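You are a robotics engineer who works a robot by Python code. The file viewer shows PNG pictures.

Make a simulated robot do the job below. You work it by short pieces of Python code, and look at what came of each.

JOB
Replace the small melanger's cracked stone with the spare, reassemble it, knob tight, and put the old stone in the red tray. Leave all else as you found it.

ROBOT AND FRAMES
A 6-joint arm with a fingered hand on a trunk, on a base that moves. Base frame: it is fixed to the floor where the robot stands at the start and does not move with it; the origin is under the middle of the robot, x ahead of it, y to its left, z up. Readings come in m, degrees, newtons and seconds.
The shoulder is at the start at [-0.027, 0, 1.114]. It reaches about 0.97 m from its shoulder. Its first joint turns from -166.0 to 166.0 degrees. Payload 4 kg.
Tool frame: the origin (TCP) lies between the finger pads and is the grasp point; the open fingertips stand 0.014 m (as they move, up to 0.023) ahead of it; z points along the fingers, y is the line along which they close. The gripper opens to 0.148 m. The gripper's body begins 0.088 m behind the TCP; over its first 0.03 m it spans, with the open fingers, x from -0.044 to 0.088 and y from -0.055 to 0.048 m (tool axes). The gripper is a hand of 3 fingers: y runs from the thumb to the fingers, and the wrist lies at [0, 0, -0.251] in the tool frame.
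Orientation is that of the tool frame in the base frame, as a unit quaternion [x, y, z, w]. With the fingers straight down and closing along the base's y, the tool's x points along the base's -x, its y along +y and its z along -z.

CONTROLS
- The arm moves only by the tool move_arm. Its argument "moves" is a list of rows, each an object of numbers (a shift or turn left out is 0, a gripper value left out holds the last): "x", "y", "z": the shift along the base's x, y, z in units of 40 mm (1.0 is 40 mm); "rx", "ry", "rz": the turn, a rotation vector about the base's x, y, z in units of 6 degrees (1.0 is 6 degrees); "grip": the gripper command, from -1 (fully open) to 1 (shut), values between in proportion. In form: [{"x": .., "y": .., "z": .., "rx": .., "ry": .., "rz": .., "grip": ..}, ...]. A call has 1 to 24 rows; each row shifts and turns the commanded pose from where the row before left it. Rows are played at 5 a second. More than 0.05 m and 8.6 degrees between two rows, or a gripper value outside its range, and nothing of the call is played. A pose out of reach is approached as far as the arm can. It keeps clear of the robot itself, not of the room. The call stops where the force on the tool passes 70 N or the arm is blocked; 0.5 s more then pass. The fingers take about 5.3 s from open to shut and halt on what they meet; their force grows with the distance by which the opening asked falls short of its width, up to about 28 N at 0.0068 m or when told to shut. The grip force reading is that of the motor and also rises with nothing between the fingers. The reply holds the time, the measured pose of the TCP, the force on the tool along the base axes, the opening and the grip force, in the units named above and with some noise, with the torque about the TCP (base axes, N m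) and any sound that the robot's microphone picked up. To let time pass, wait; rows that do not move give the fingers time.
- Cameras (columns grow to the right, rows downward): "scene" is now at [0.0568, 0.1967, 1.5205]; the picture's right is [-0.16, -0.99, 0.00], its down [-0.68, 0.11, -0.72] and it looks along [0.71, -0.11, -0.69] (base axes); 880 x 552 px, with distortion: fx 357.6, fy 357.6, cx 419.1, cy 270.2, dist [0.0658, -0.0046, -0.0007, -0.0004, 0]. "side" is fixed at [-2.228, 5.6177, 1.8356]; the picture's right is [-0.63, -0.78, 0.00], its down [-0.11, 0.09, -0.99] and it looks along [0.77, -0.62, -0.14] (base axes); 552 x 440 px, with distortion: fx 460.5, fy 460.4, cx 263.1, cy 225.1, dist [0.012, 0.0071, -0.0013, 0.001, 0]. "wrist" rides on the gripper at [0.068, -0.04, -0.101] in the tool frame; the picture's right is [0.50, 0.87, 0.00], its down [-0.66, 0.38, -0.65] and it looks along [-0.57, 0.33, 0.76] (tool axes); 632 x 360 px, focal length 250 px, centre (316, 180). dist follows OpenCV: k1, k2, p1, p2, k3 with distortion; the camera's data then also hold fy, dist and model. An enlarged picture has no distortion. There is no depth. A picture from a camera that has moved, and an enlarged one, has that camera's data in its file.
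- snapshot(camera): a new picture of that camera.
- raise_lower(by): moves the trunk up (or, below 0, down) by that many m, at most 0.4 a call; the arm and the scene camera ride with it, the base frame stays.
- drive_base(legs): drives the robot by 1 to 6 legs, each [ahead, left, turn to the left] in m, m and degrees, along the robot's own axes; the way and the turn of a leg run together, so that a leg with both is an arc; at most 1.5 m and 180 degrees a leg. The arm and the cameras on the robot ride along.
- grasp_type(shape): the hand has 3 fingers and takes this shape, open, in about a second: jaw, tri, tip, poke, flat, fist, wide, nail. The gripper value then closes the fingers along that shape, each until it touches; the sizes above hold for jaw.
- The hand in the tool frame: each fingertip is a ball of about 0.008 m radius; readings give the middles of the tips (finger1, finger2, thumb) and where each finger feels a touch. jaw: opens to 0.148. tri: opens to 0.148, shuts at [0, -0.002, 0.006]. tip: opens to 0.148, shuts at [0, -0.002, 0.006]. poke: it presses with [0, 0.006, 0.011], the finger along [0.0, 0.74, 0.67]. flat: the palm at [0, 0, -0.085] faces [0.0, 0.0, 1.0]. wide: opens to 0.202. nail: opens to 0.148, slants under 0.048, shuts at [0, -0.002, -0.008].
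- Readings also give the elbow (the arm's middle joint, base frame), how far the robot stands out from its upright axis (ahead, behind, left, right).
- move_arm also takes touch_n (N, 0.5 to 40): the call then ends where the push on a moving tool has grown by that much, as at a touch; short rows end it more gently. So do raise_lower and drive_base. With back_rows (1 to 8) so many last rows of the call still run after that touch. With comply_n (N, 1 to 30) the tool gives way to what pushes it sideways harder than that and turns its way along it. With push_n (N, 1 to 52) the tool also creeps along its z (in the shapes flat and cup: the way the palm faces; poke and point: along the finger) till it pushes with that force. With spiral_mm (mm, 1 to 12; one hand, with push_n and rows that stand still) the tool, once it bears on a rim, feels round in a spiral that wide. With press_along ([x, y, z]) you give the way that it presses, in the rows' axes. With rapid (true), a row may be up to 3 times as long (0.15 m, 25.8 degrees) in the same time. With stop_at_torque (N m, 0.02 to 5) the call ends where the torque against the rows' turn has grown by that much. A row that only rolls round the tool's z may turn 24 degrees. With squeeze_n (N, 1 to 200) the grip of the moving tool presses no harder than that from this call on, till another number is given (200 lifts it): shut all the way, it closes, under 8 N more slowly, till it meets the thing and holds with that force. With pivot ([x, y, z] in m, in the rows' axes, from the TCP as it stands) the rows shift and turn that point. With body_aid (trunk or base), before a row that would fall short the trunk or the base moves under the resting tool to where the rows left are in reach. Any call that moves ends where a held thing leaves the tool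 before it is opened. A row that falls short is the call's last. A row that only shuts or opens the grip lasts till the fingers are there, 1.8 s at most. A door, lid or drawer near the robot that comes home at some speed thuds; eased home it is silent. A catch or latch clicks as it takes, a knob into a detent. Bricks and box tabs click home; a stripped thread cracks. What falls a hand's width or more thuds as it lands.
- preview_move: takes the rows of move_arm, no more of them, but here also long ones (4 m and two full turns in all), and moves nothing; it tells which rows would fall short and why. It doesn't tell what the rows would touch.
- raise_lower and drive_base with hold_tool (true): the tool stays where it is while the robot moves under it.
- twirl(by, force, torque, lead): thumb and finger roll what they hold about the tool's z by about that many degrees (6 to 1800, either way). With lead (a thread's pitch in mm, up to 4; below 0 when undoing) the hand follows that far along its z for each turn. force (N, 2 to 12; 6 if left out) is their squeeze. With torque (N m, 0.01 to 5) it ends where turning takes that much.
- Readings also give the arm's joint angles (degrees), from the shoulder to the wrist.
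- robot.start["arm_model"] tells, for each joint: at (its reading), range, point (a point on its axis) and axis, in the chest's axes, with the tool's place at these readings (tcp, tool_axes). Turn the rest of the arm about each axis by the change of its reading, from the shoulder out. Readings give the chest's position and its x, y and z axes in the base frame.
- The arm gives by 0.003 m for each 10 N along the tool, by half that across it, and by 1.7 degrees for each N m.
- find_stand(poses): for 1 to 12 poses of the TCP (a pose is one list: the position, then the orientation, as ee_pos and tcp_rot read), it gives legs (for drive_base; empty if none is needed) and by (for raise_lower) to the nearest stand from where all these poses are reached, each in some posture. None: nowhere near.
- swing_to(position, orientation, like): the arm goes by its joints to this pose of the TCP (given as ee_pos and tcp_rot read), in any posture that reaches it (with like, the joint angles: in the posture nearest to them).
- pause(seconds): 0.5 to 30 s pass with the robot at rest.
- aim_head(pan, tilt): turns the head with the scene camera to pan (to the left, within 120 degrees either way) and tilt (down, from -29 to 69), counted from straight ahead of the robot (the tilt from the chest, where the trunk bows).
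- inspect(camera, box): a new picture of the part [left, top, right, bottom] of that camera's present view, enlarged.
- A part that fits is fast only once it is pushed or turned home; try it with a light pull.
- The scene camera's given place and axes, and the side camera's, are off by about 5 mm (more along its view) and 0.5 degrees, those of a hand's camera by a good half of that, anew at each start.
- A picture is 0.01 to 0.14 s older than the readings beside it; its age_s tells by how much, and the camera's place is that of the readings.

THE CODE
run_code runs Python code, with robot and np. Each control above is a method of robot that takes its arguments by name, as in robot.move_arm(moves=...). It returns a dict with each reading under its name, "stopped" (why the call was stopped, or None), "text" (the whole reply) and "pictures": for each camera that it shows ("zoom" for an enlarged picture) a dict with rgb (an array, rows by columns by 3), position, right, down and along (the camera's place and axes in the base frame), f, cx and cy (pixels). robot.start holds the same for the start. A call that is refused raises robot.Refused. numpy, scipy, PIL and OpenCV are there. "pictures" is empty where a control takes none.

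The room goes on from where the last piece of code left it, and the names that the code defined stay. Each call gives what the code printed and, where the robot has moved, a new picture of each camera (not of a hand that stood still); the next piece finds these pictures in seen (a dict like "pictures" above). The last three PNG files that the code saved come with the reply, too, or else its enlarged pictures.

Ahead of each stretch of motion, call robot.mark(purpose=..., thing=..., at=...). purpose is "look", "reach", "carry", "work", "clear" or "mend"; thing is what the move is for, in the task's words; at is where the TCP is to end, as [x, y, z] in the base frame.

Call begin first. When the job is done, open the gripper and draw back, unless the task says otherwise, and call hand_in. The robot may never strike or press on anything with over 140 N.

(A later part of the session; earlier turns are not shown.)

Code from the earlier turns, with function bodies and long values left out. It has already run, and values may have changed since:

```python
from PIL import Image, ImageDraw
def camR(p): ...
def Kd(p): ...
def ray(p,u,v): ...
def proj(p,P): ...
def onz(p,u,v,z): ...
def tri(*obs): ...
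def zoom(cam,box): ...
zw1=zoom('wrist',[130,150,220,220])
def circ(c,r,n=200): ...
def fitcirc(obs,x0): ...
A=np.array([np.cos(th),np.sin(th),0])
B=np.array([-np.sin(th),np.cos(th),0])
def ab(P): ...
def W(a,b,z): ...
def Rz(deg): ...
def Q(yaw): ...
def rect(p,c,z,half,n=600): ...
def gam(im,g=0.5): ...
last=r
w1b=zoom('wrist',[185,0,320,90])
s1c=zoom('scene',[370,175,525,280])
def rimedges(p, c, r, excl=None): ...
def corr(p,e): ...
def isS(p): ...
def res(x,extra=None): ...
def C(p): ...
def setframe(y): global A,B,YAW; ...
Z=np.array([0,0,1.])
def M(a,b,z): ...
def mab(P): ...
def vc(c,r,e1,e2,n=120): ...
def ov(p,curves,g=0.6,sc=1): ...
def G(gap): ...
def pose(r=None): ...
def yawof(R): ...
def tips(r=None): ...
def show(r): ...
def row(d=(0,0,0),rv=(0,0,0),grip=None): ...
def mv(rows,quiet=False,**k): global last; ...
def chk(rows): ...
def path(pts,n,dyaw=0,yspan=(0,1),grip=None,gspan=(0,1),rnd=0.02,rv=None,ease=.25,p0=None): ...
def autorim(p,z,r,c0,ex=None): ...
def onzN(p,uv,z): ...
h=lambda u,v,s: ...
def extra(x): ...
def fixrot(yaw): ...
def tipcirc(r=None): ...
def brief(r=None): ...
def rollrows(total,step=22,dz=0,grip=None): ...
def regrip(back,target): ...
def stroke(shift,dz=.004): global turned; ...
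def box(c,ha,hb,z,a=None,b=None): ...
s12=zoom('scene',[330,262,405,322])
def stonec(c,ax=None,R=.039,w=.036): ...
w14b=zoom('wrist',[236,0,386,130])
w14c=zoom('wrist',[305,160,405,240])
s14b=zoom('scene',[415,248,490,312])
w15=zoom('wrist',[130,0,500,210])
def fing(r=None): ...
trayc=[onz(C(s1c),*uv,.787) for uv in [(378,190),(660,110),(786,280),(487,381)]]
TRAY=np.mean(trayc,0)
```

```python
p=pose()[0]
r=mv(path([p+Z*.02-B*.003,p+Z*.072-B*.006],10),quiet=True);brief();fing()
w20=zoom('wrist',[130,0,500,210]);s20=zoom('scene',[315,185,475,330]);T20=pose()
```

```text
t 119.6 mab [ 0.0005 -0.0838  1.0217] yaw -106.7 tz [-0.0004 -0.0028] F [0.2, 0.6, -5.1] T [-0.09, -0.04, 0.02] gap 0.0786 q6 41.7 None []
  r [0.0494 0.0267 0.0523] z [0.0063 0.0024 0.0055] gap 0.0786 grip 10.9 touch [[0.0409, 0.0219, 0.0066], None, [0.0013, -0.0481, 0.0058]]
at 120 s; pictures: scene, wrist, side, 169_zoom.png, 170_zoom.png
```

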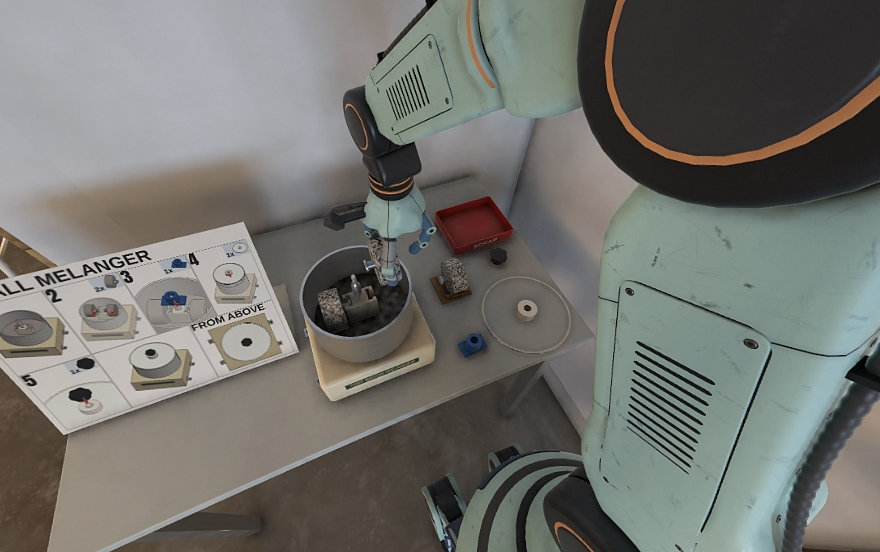

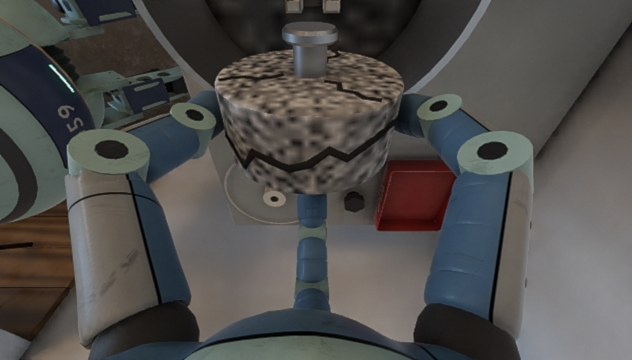

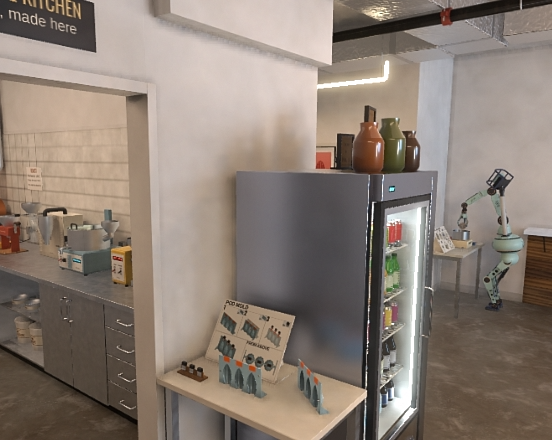

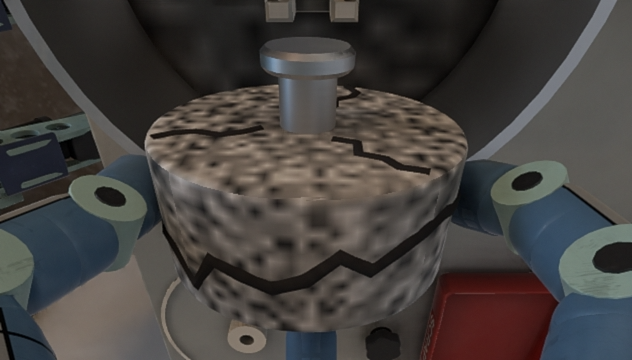

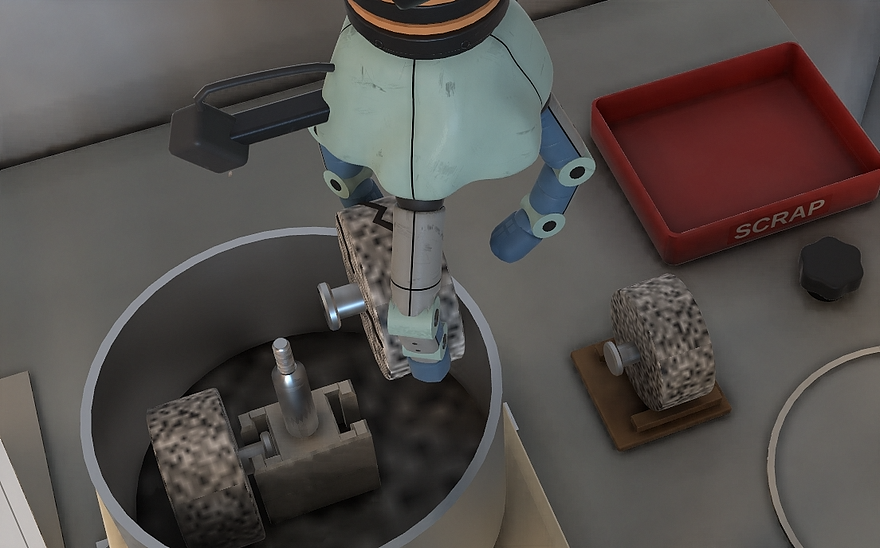

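```python
s20b=zoom('scene',[335,265,400,315])
TP=M(.198,-.378,0)
rows=path([M(.09,-.215,1.025),TP+Z*.91,TP+Z*.826],24,rnd=.04)
print(robot.preview_move(moves=rows)['text'])
r=mv(rows,quiet=True);brief();fing()
if not r['stopped']:
    r=mv([row((0,0,-.003))]*2+[row((0,0,-.0015))]*13,quiet=True,touch_n=5);brief();fing()
w21=zoom('wrist',[130,0,500,210]);s21=zoom('scene',[410,160,540,270]);s21b=zoom('scene',[335,265,400,315])
```

```text
every row is in reach
fingertips at the last pose, as now bent (base frame): [[1.003, -0.173, 0.822], [0.972, -0.232, 0.826], [0.916, -0.192, 0.822]]
t 124.9 mab [ 0.1992 -0.3791  0.8267] yaw -106.7 tz [-0.002 -0.004] F [0.2, -0.3, -5.1] T [-0.08, -0.05, 0.02] gap 0.0786 q6 9.2 None []
  r [0.0494 0.0267 0.0523] z [0.0063 0.0024 0.0055] gap 0.0786 grip 11.1 touch [[0.0409, 0.0219, 0.0062], None, [0.0021, -0.0482, 0.0058]]
t 127.9 mab [ 0.1972 -0.3792  0.8109] yaw -106.7 tz [-0.0032 -0.0024] F [-1.1, -0.5, -2.7] T [-0.06, 0.01, -0.01] gap 0.0781 q6 9.1 stopped in row 13: the force on the tool changed by as much as was asked; the commanded pose now lies on the row's line, as far along as the tool got []
  r [0.0494 0.0267 0.0523] z [0.0063 0.0024 0.0055] gap 0.0781 grip 11.1 touch [[0.0414, 0.0221, 0.0056], None, [0.0018, -0.049, 0.0063]]
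at 128 s; pictures: scene, wrist, side, 176_zoom.png, 177_zoom.png, 178_zoom.png
```

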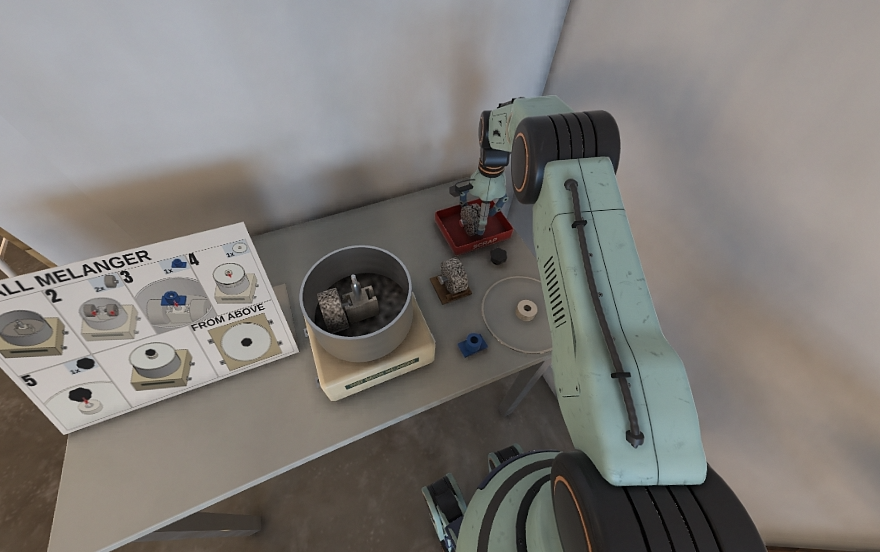

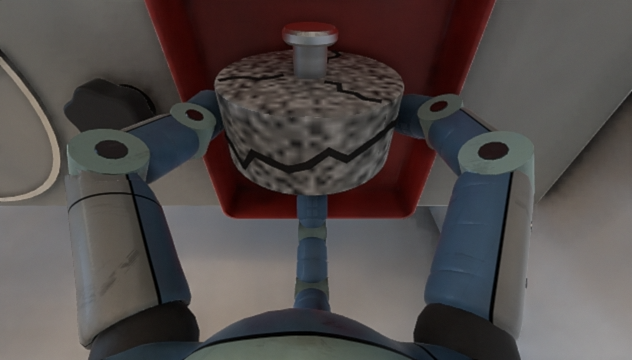

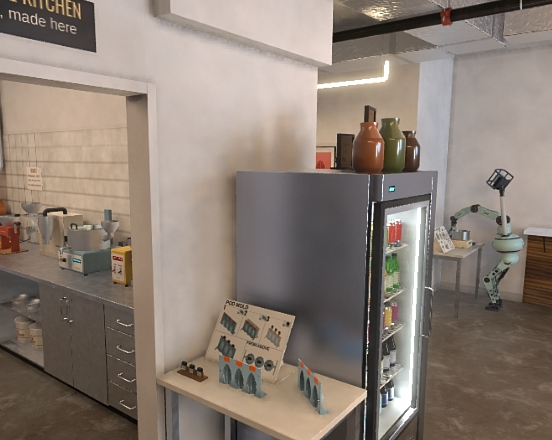

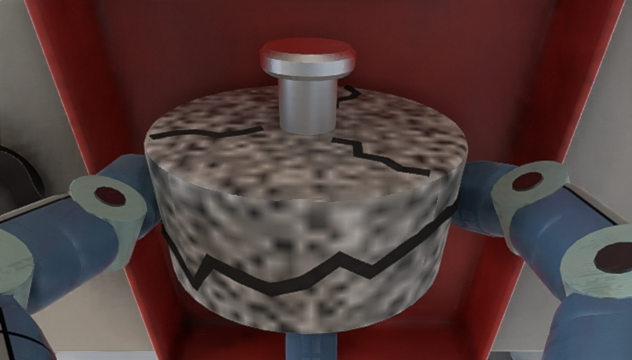

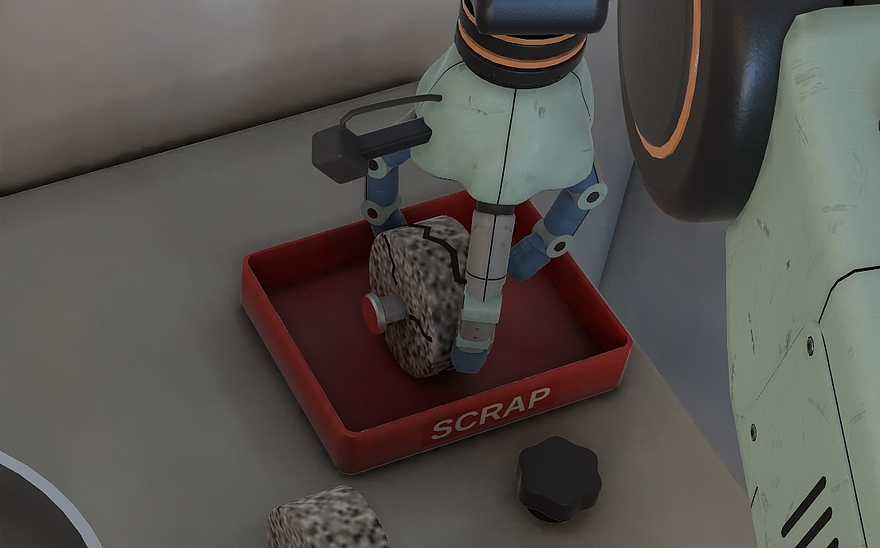

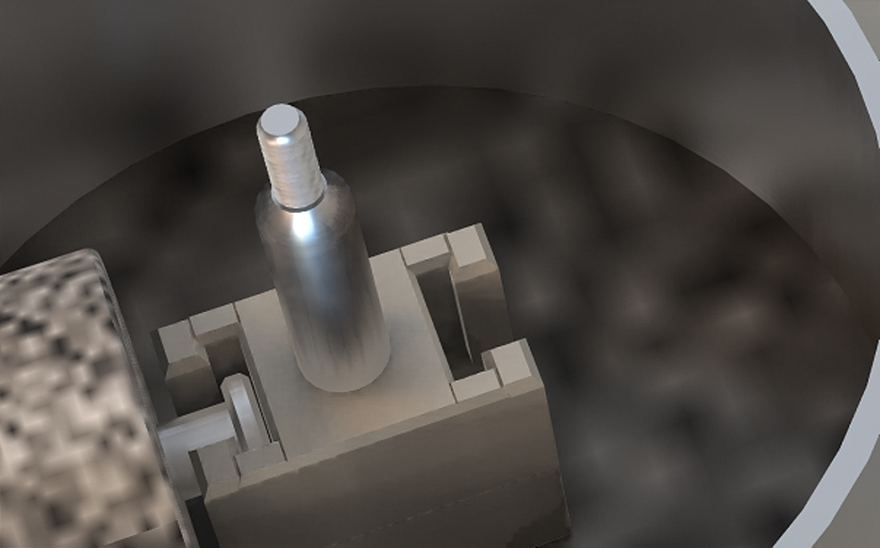

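```python
def stonec(c,ax=None,R=.039,w=.035):
    ax=B if ax is None else ax;e1=np.cross(ax,Z);e1/=np.linalg.norm(e1);e2=np.cross(e1,ax)
    return [vc(c+ax*w/2,R,e1,e2),vc(c-ax*w/2,R,e1,e2),vc(c+ax*(w/2+.0155),.0105,e1,e2),vc(c+ax*(w/2+.018),.0105,e1,e2),vc(c+ax*w/2,.007,e1,e2)]
SP=M(.0496,-.2304,.8008)
cur=stonec(SP)
a=ov(s14b,cur);b=ov(w1b,cur);c=ov(zw1,cur);d=ov(w14c,cur)
Mo=Image.new('RGB',(1512,1080));Mo.paste(a,(0,0));Mo.paste(b,(880,0));Mo.paste(c,(880,360));Mo.paste(d,(880,720));Mo.save('a.png')
cur=stonec(M(0.0003,-.0523,.9065))
a=ov(s12,cur);b=ov(w14b,cur);c=ov(w15,cur)
Mo=Image.new('RGB',(1512,720));Mo.paste(a,(0,0));Mo.paste(b,(880,0));Mo.paste(c,(880,360));Mo.save('b.png')
```

```text
at 128 s; pictures: a.png, b.png
```

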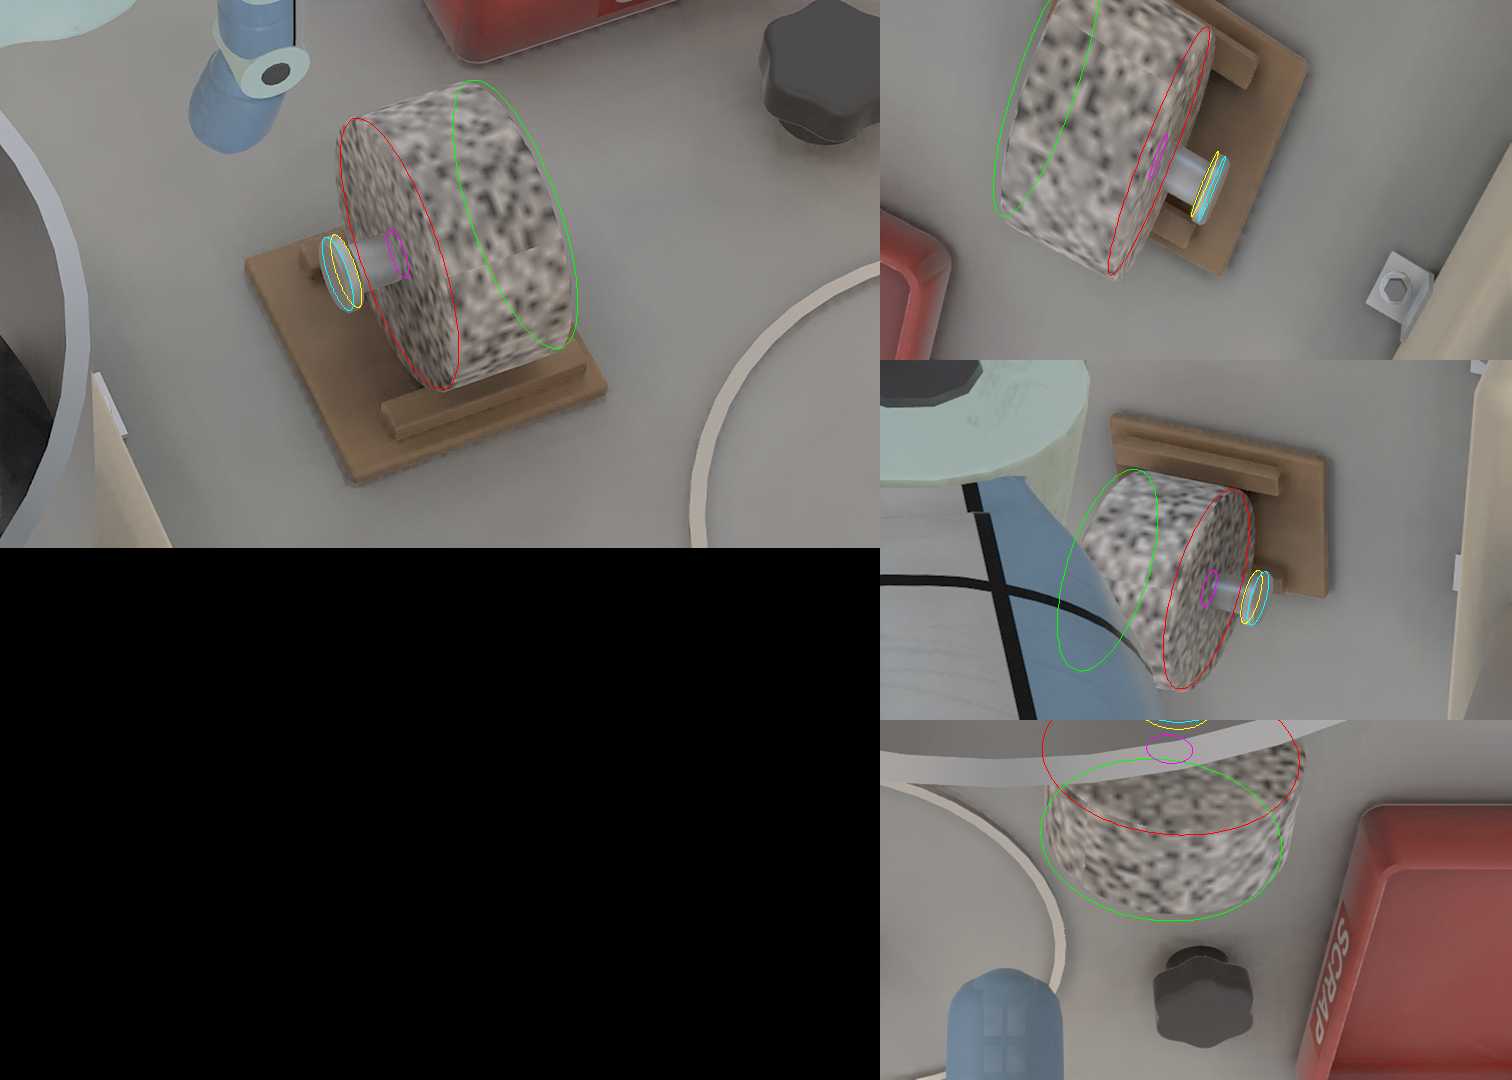

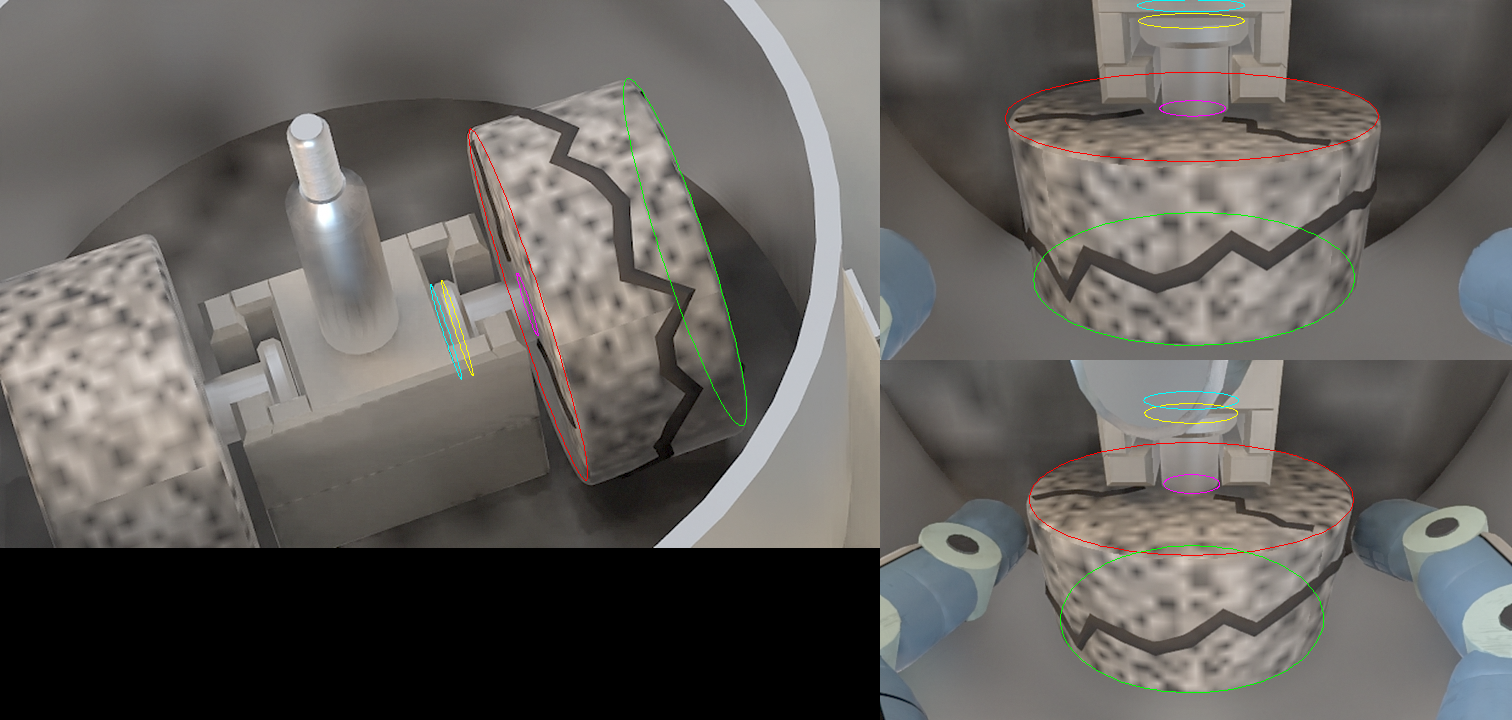

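```python
def stonec(c,ax=None,R=.039,w=.0345):
    ax=B if ax is None else ax;e1=np.cross(ax,Z);e1/=np.linalg.norm(e1);e2=np.cross(e1,ax)
    return [vc(c+ax*w/2,R,e1,e2),vc(c-ax*w/2,R,e1,e2),vc(c+ax*(w/2+.0138),.0105,e1,e2),vc(c+ax*(w/2+.0163),.0105,e1,e2),vc(c+ax*w/2,.007,e1,e2)]
SP=M(.050,-.229,.8008);SPG=SP-B*.0265+Z*.013
robot.mark(purpose="clear",thing="cracked stone",at=list(pose()[0]+Z*.07))
r=mv([row(-Z*.0007),row(grip=G(.106))],quiet=True);brief();fing()
robot.mark(purpose="reach",thing="spare stone",at=list(SPG))
p=pose()[0]
r=mv(path([p+Z*.08,SPG+Z*.085,SPG+Z*.052],16,rnd=.02),quiet=True);brief();fing()
w22=zoom('wrist',[236,0,386,130]);s22=zoom('scene',[400,180,540,315]);T22=pose()
ov(w22,stonec(SP),sc=2).save('a.png');ov(s22,stonec(SP)).save('b.png')
```

```text
t 129.3 mab [ 0.1966 -0.379   0.8106] yaw -106.7 tz [-0.0016 -0.0012] F [0.4, -0.1, -0.5] T [0.02, -0.02, 0.02] gap 0.1064 q6 9.0 None []
  r [0.0612 0.0592 0.0614] z [0.0067 0.0067 0.0065] gap 0.1064 grip 0.1 touch [None, [-0.0515, 0.0358, 0.0148], None]
t 132.9 mab [ 0.0509 -0.2555  0.8651] yaw -106.7 tz [0. 0.] F [-0.3, -0.3, 0.4] T [-0.04, 0.02, 0.01] gap 0.1076 q6 16.1 None []
  r [0.0612 0.0605 0.0614] z [0.0067 0.0061 0.0065] gap 0.1076 grip 0.0 touch None
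at 133 s; pictures: scene, wrist, side, a.png, b.png
```

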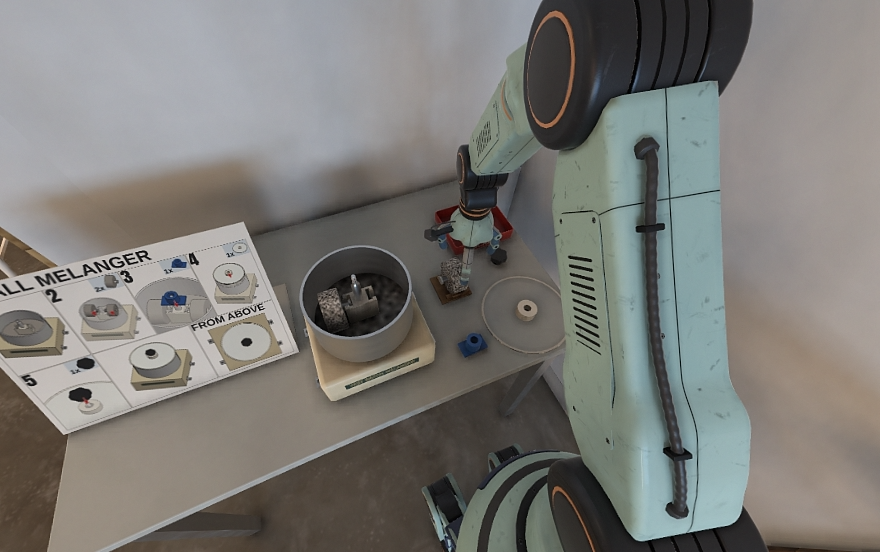

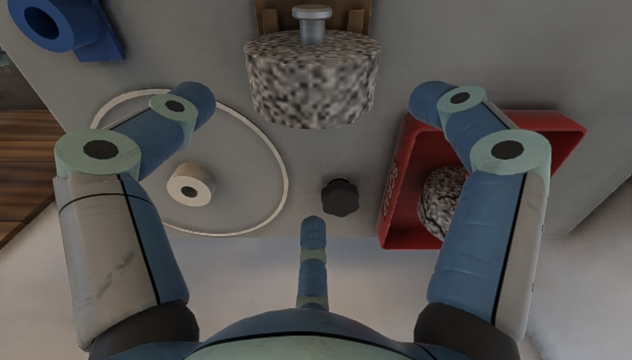

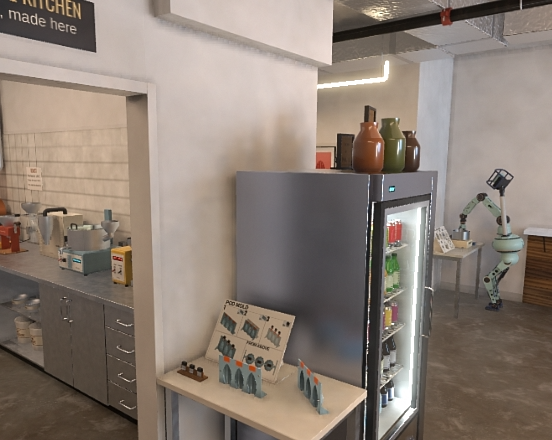

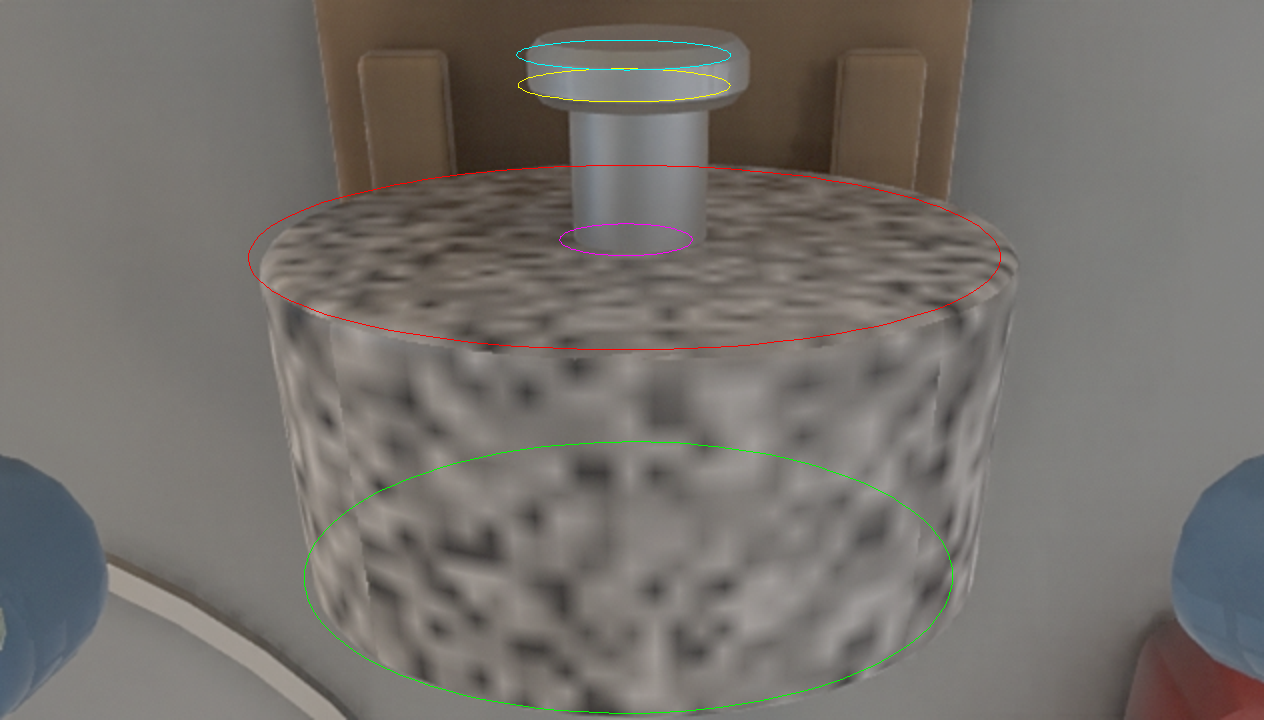

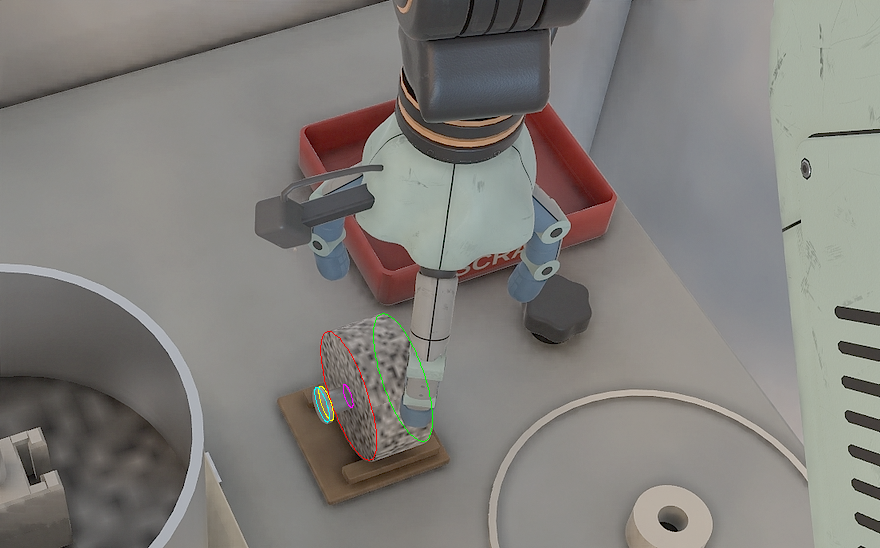

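```python
SP=M(.0515,-.229,.8008);SPG=SP-B*.0265+Z*.013
r=mv(path([SPG],8,grip=(G(.106),G(.102))),quiet=True);brief()
r=mv([row(grip=G(.074)),row(),row(),row(),row()],squeeze_n=11,quiet=True);brief();fing()
w23=zoom('wrist',[130,0,500,210]);s23=zoom('scene',[400,200,540,315]);T23=pose()
```

```text
t 134.7 mab [ 0.0518 -0.2561  0.8143] yaw -106.7 tz [-0.0028  0.0004] F [-0.4, 0.6, 0.0] T [0.0, 0.01, 0.02] gap 0.102 q6 15.8 None []
t 136.6 mab [ 0.0517 -0.2559  0.8141] yaw -106.7 tz [-0.0016 -0.0012] F [-0.91, 0.98, 0.03] T [-0.02, 0.01, 0.02] gap 0.0772 q6 15.9 None []
  r [0.0497 0.0276 0.052 ] z [0.0054 0.0018 0.006 ] gap 0.0772 grip 11.1 touch [[0.039, 0.0236, 0.0063], None, [0.0027, -0.0467, 0.0061]]
at 137 s; pictures: scene, wrist, side, 187_zoom.png, 188_zoom.png
```

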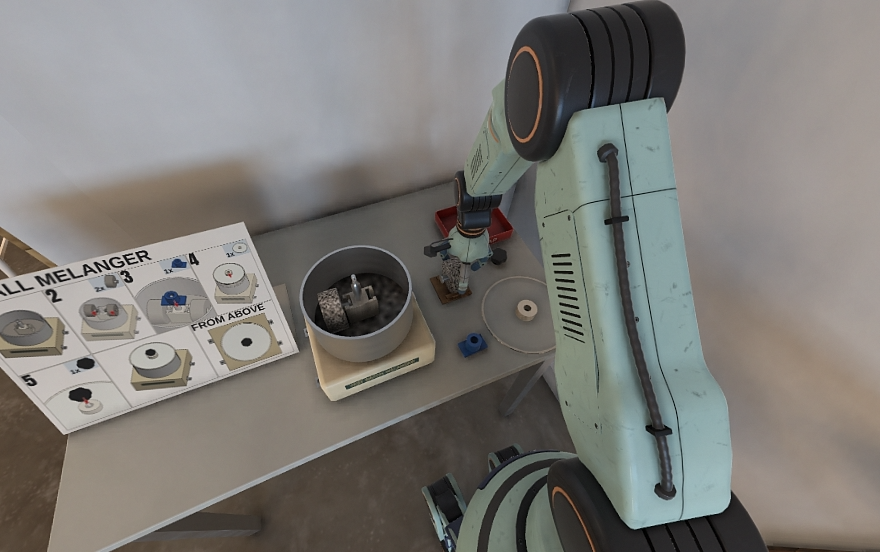

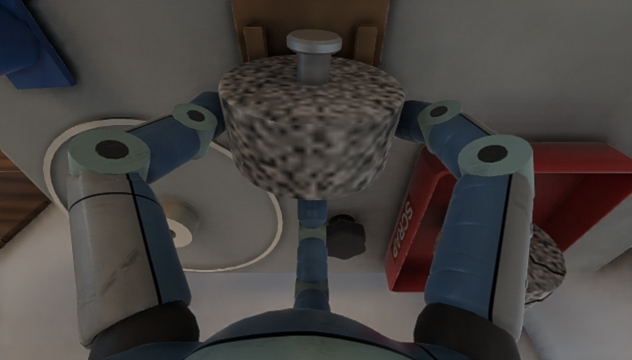

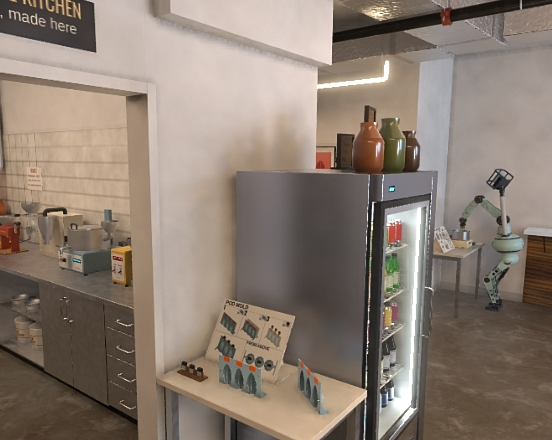

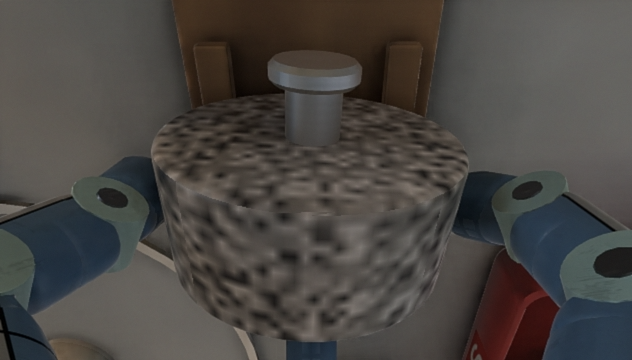

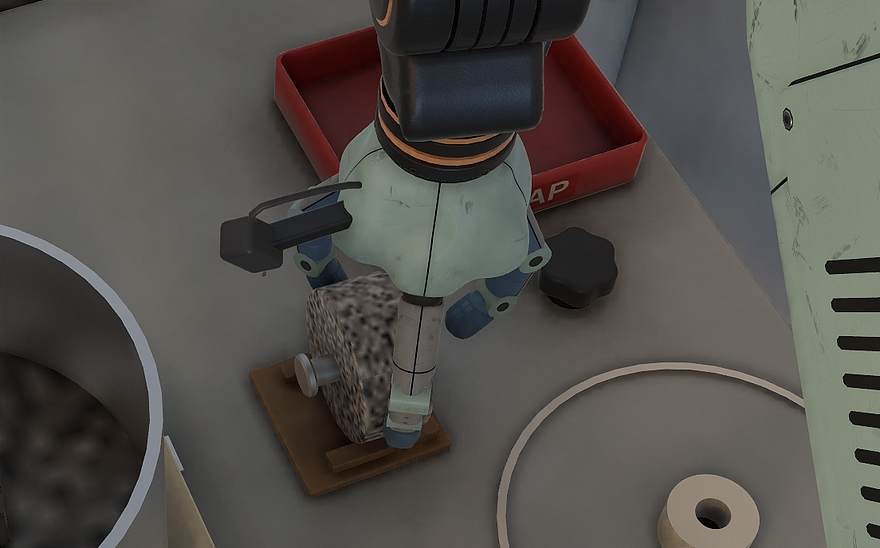

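```python
robot.mark(purpose="carry",thing="spare stone",at=list(M(0,-.078,.919)))
p=pose()[0]
r=mv([row(Z*d) for d in(.002,.004,.006,.008,.008,.006)],quiet=True);brief();fing()
w24=zoom('wrist',[130,0,500,210])
if not r['stopped'] and r['force'][2]<-3.5 and r['finger_gap']>.074:
    r=mv(path([p+Z*.215,M(0,-.081,1.03),M(0,-.081,1.012)],22,rnd=.035),quiet=True);brief();fing()
w25=zoom('wrist',[130,0,500,210]);s25=zoom('scene',[335,225,445,325]);T25=pose()
```

```text
t 138.1 mab [ 0.0525 -0.2552  0.846 ] yaw -106.7 tz [ 0.0004 -0.0072] F [-0.5, 0.1, -4.8] T [-0.09, -0.02, -0.01] gap 0.0777 q6 16.6 None []
  r [0.0504 0.0276 0.052 ] z [0.0066 0.0018 0.006 ] gap 0.0777 grip 10.9 touch [[0.0402, 0.0228, 0.0051], None, [0.0028, -0.0473, 0.0057]]
t 143.0 mab [ 0.0003 -0.0817  1.0135] yaw -106.7 tz [-0.0044 -0.0008] F [-1.2, -1.1, -5.0] T [-0.1, -0.03, 0.0] gap 0.0782 q6 41.8 None []
  r [0.0513 0.0276 0.052 ] z [0.006  0.0018 0.006 ] gap 0.0782 grip 11.4 touch [[0.0428, 0.022, 0.0059], None, [0.0035, -0.0473, 0.0056]]
at 143 s; pictures: scene, wrist, side, 191_zoom.png, 193_zoom.png, 194_zoom.png
```

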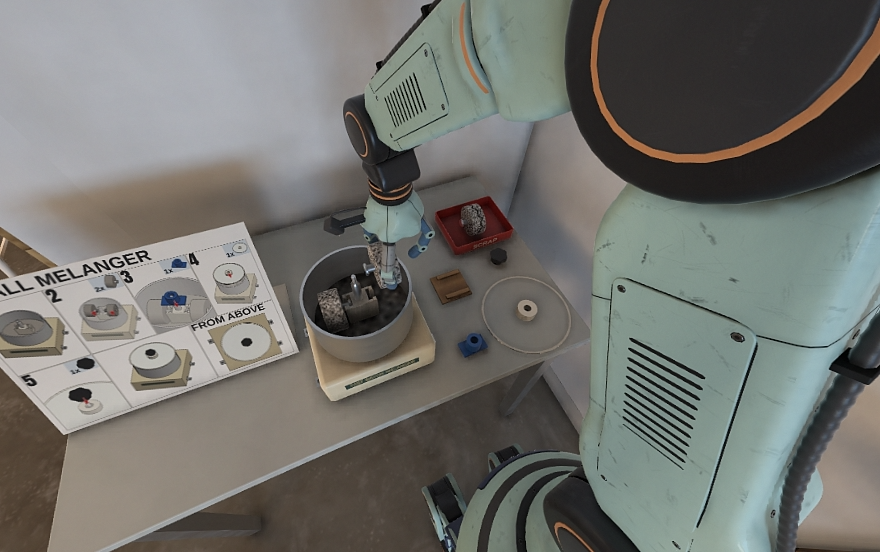

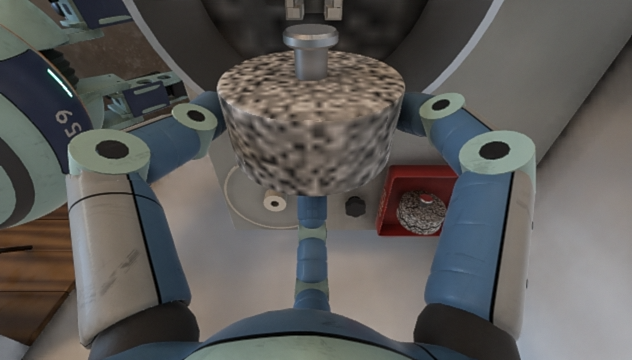

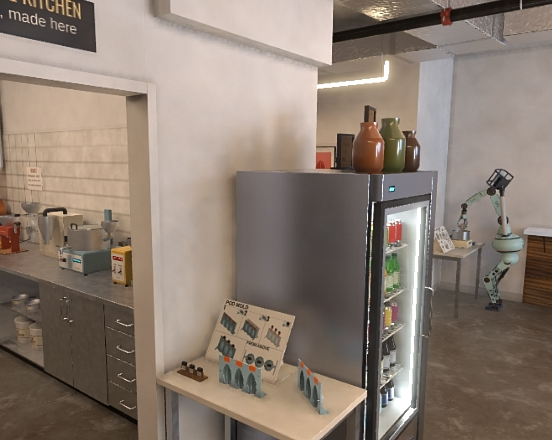

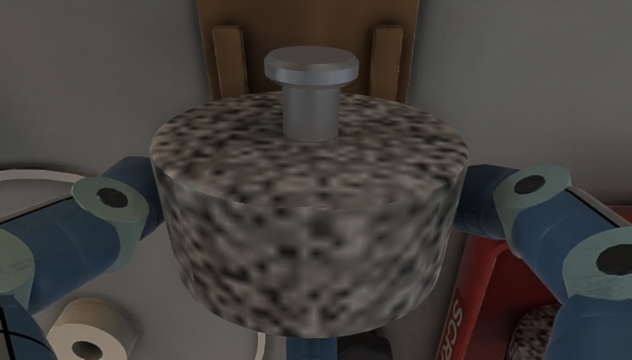

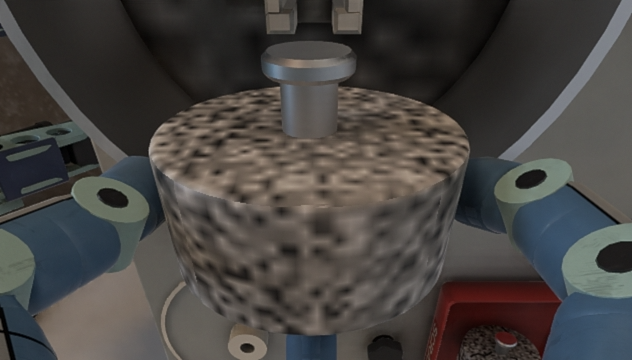

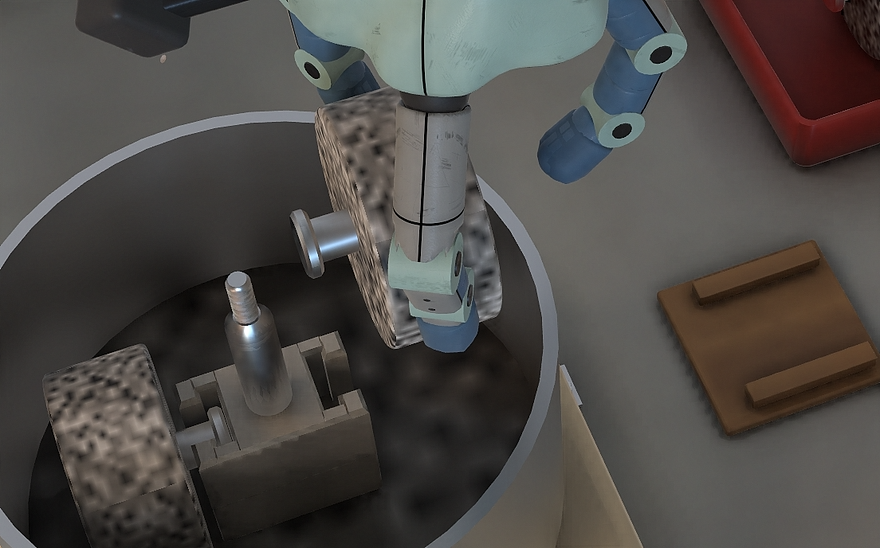

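```python
p=pose()[0]
r=mv(path([M(.0003,-.0825,.9545),M(.0003,-.0762,.9515)],14,rnd=.002)+[row(),row(),row()],quiet=True,touch_n=5);brief();fing()
w26=zoom('wrist',[256,0,366,80]);s26=zoom('scene',[345,262,410,312]);T26=pose()
```

```text
t 146.8 mab [-0.0015 -0.0767  0.9519] yaw -106.7 tz [-0.0044 -0.0008] F [-0.19, -2.57, -3.79] T [-0.11, -0.03, -0.02] gap 0.0791 q6 43.1 None []
  r [0.0513 0.0308 0.052 ] z [0.006  0.0028 0.006 ] gap 0.0791 grip 11.2 touch [[0.0424, 0.0224, 0.006], [-0.02, 0.0134, 0.0027], [0.0023, -0.0466, 0.006]]
at 147 s; pictures: scene, wrist, side, 197_zoom.png, 198_zoom.png
```

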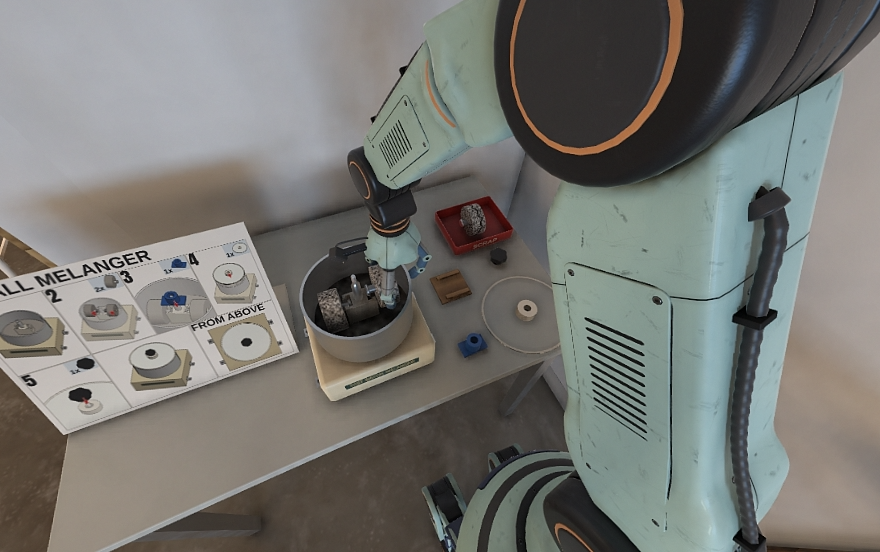

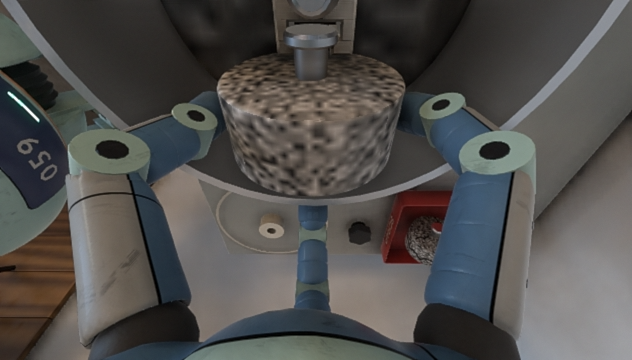

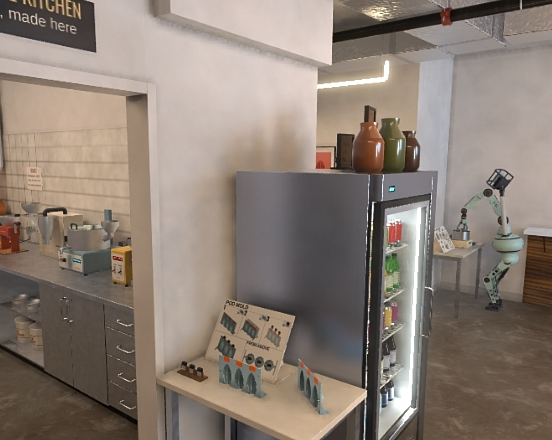

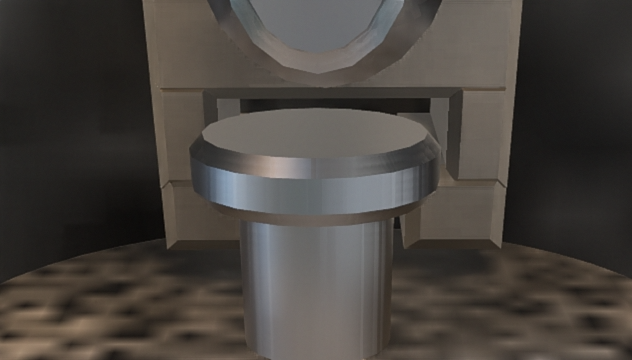

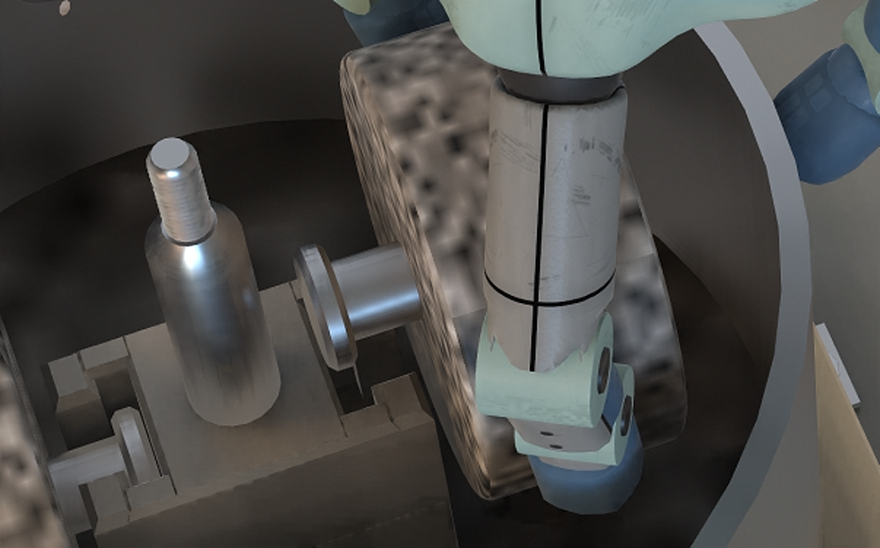

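```python
F,e=tri((C(w26),315,133),(C(s26),312,310));print('flange face',mab(F),e, mab(onz(C(w26),315,133,F[2])), mab(onz(C(s26),312,310,F[2])))
for uv in[(204,91),(463,91),(458,179),(430,100),(412,238),(492,238)]:print('w',mab(onz(C(w26),*uv,.9225)))
for uv in[(341,417),(374,405),(372,385),(404,374)]:print('s',mab(onz(C(s26),*uv,.9225)))
c=F-B*(.01725+.0175)
ov(w26,stonec(c),sc=1.5).save('a.png');ov(s26,stonec(c),sc=1.3).save('b.png')
```

```text
flange face [-0.001  -0.0165  0.9387] [0.0005, 0.0005] [-0.0009 -0.017   0.9387] [-0.0011 -0.016   0.9387]
w [-0.0119 -0.0164  0.9225]
w [ 0.0131 -0.0163  0.9225]
w [ 0.0132 -0.0239  0.9225]
w [ 0.01   -0.0171  0.9225]
w [ 0.0088 -0.0294  0.9225]
w [ 0.0171 -0.0294  0.9225]
s [-0.0131 -0.0154  0.9225]
s [-0.0129 -0.0213  0.9225]
s [-0.009  -0.0221  0.9225]
s [-0.0089 -0.0279  0.9225]
at 147 s; pictures: a.png, b.png
```

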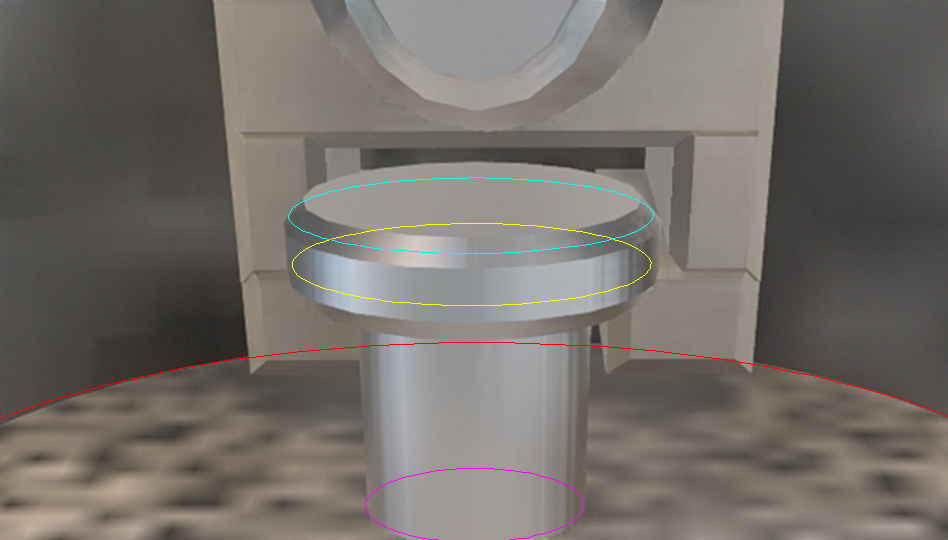

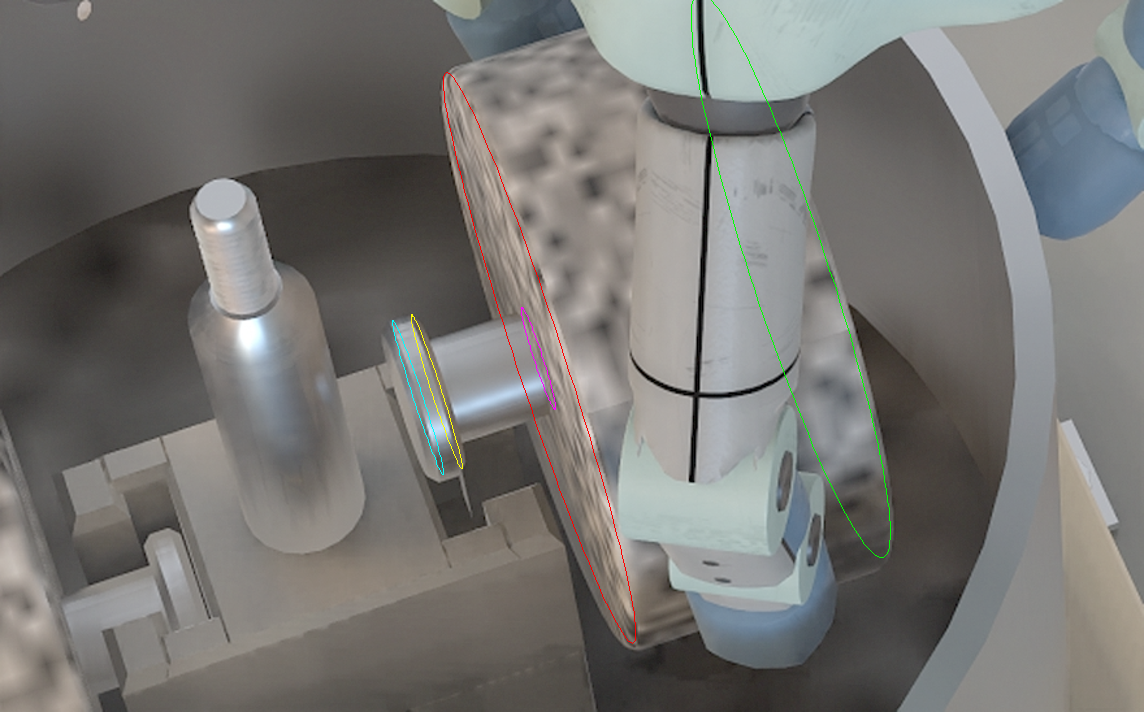

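```python
r=mv([row(A*.0007-B*.0002-Z*.001)]*2+[row(-Z*.0015)]*10,quiet=True,touch_n=5);brief();fing()
w27=zoom('wrist',[130,0,500,210]);s27=zoom('scene',[345,262,410,312]);T27=pose()
```

```text
t 149.5 mab [ 0.0013 -0.0773  0.9344] yaw -106.7 tz [-0.0048 -0.0036] F [-0.7, -3.2, -3.1] T [-0.1, -0.05, 0.03] gap 0.0789 q6 43.0 None []
  r [0.0513 0.0303 0.052 ] z [0.006  0.0032 0.006 ] gap 0.0789 grip 11.2 touch [[0.0419, 0.0217, 0.006], [-0.0199, 0.012, 0.003], [0.0026, -0.0473, 0.0066]]
at 150 s; pictures: scene, wrist, side, 201_zoom.png, 202_zoom.png
```

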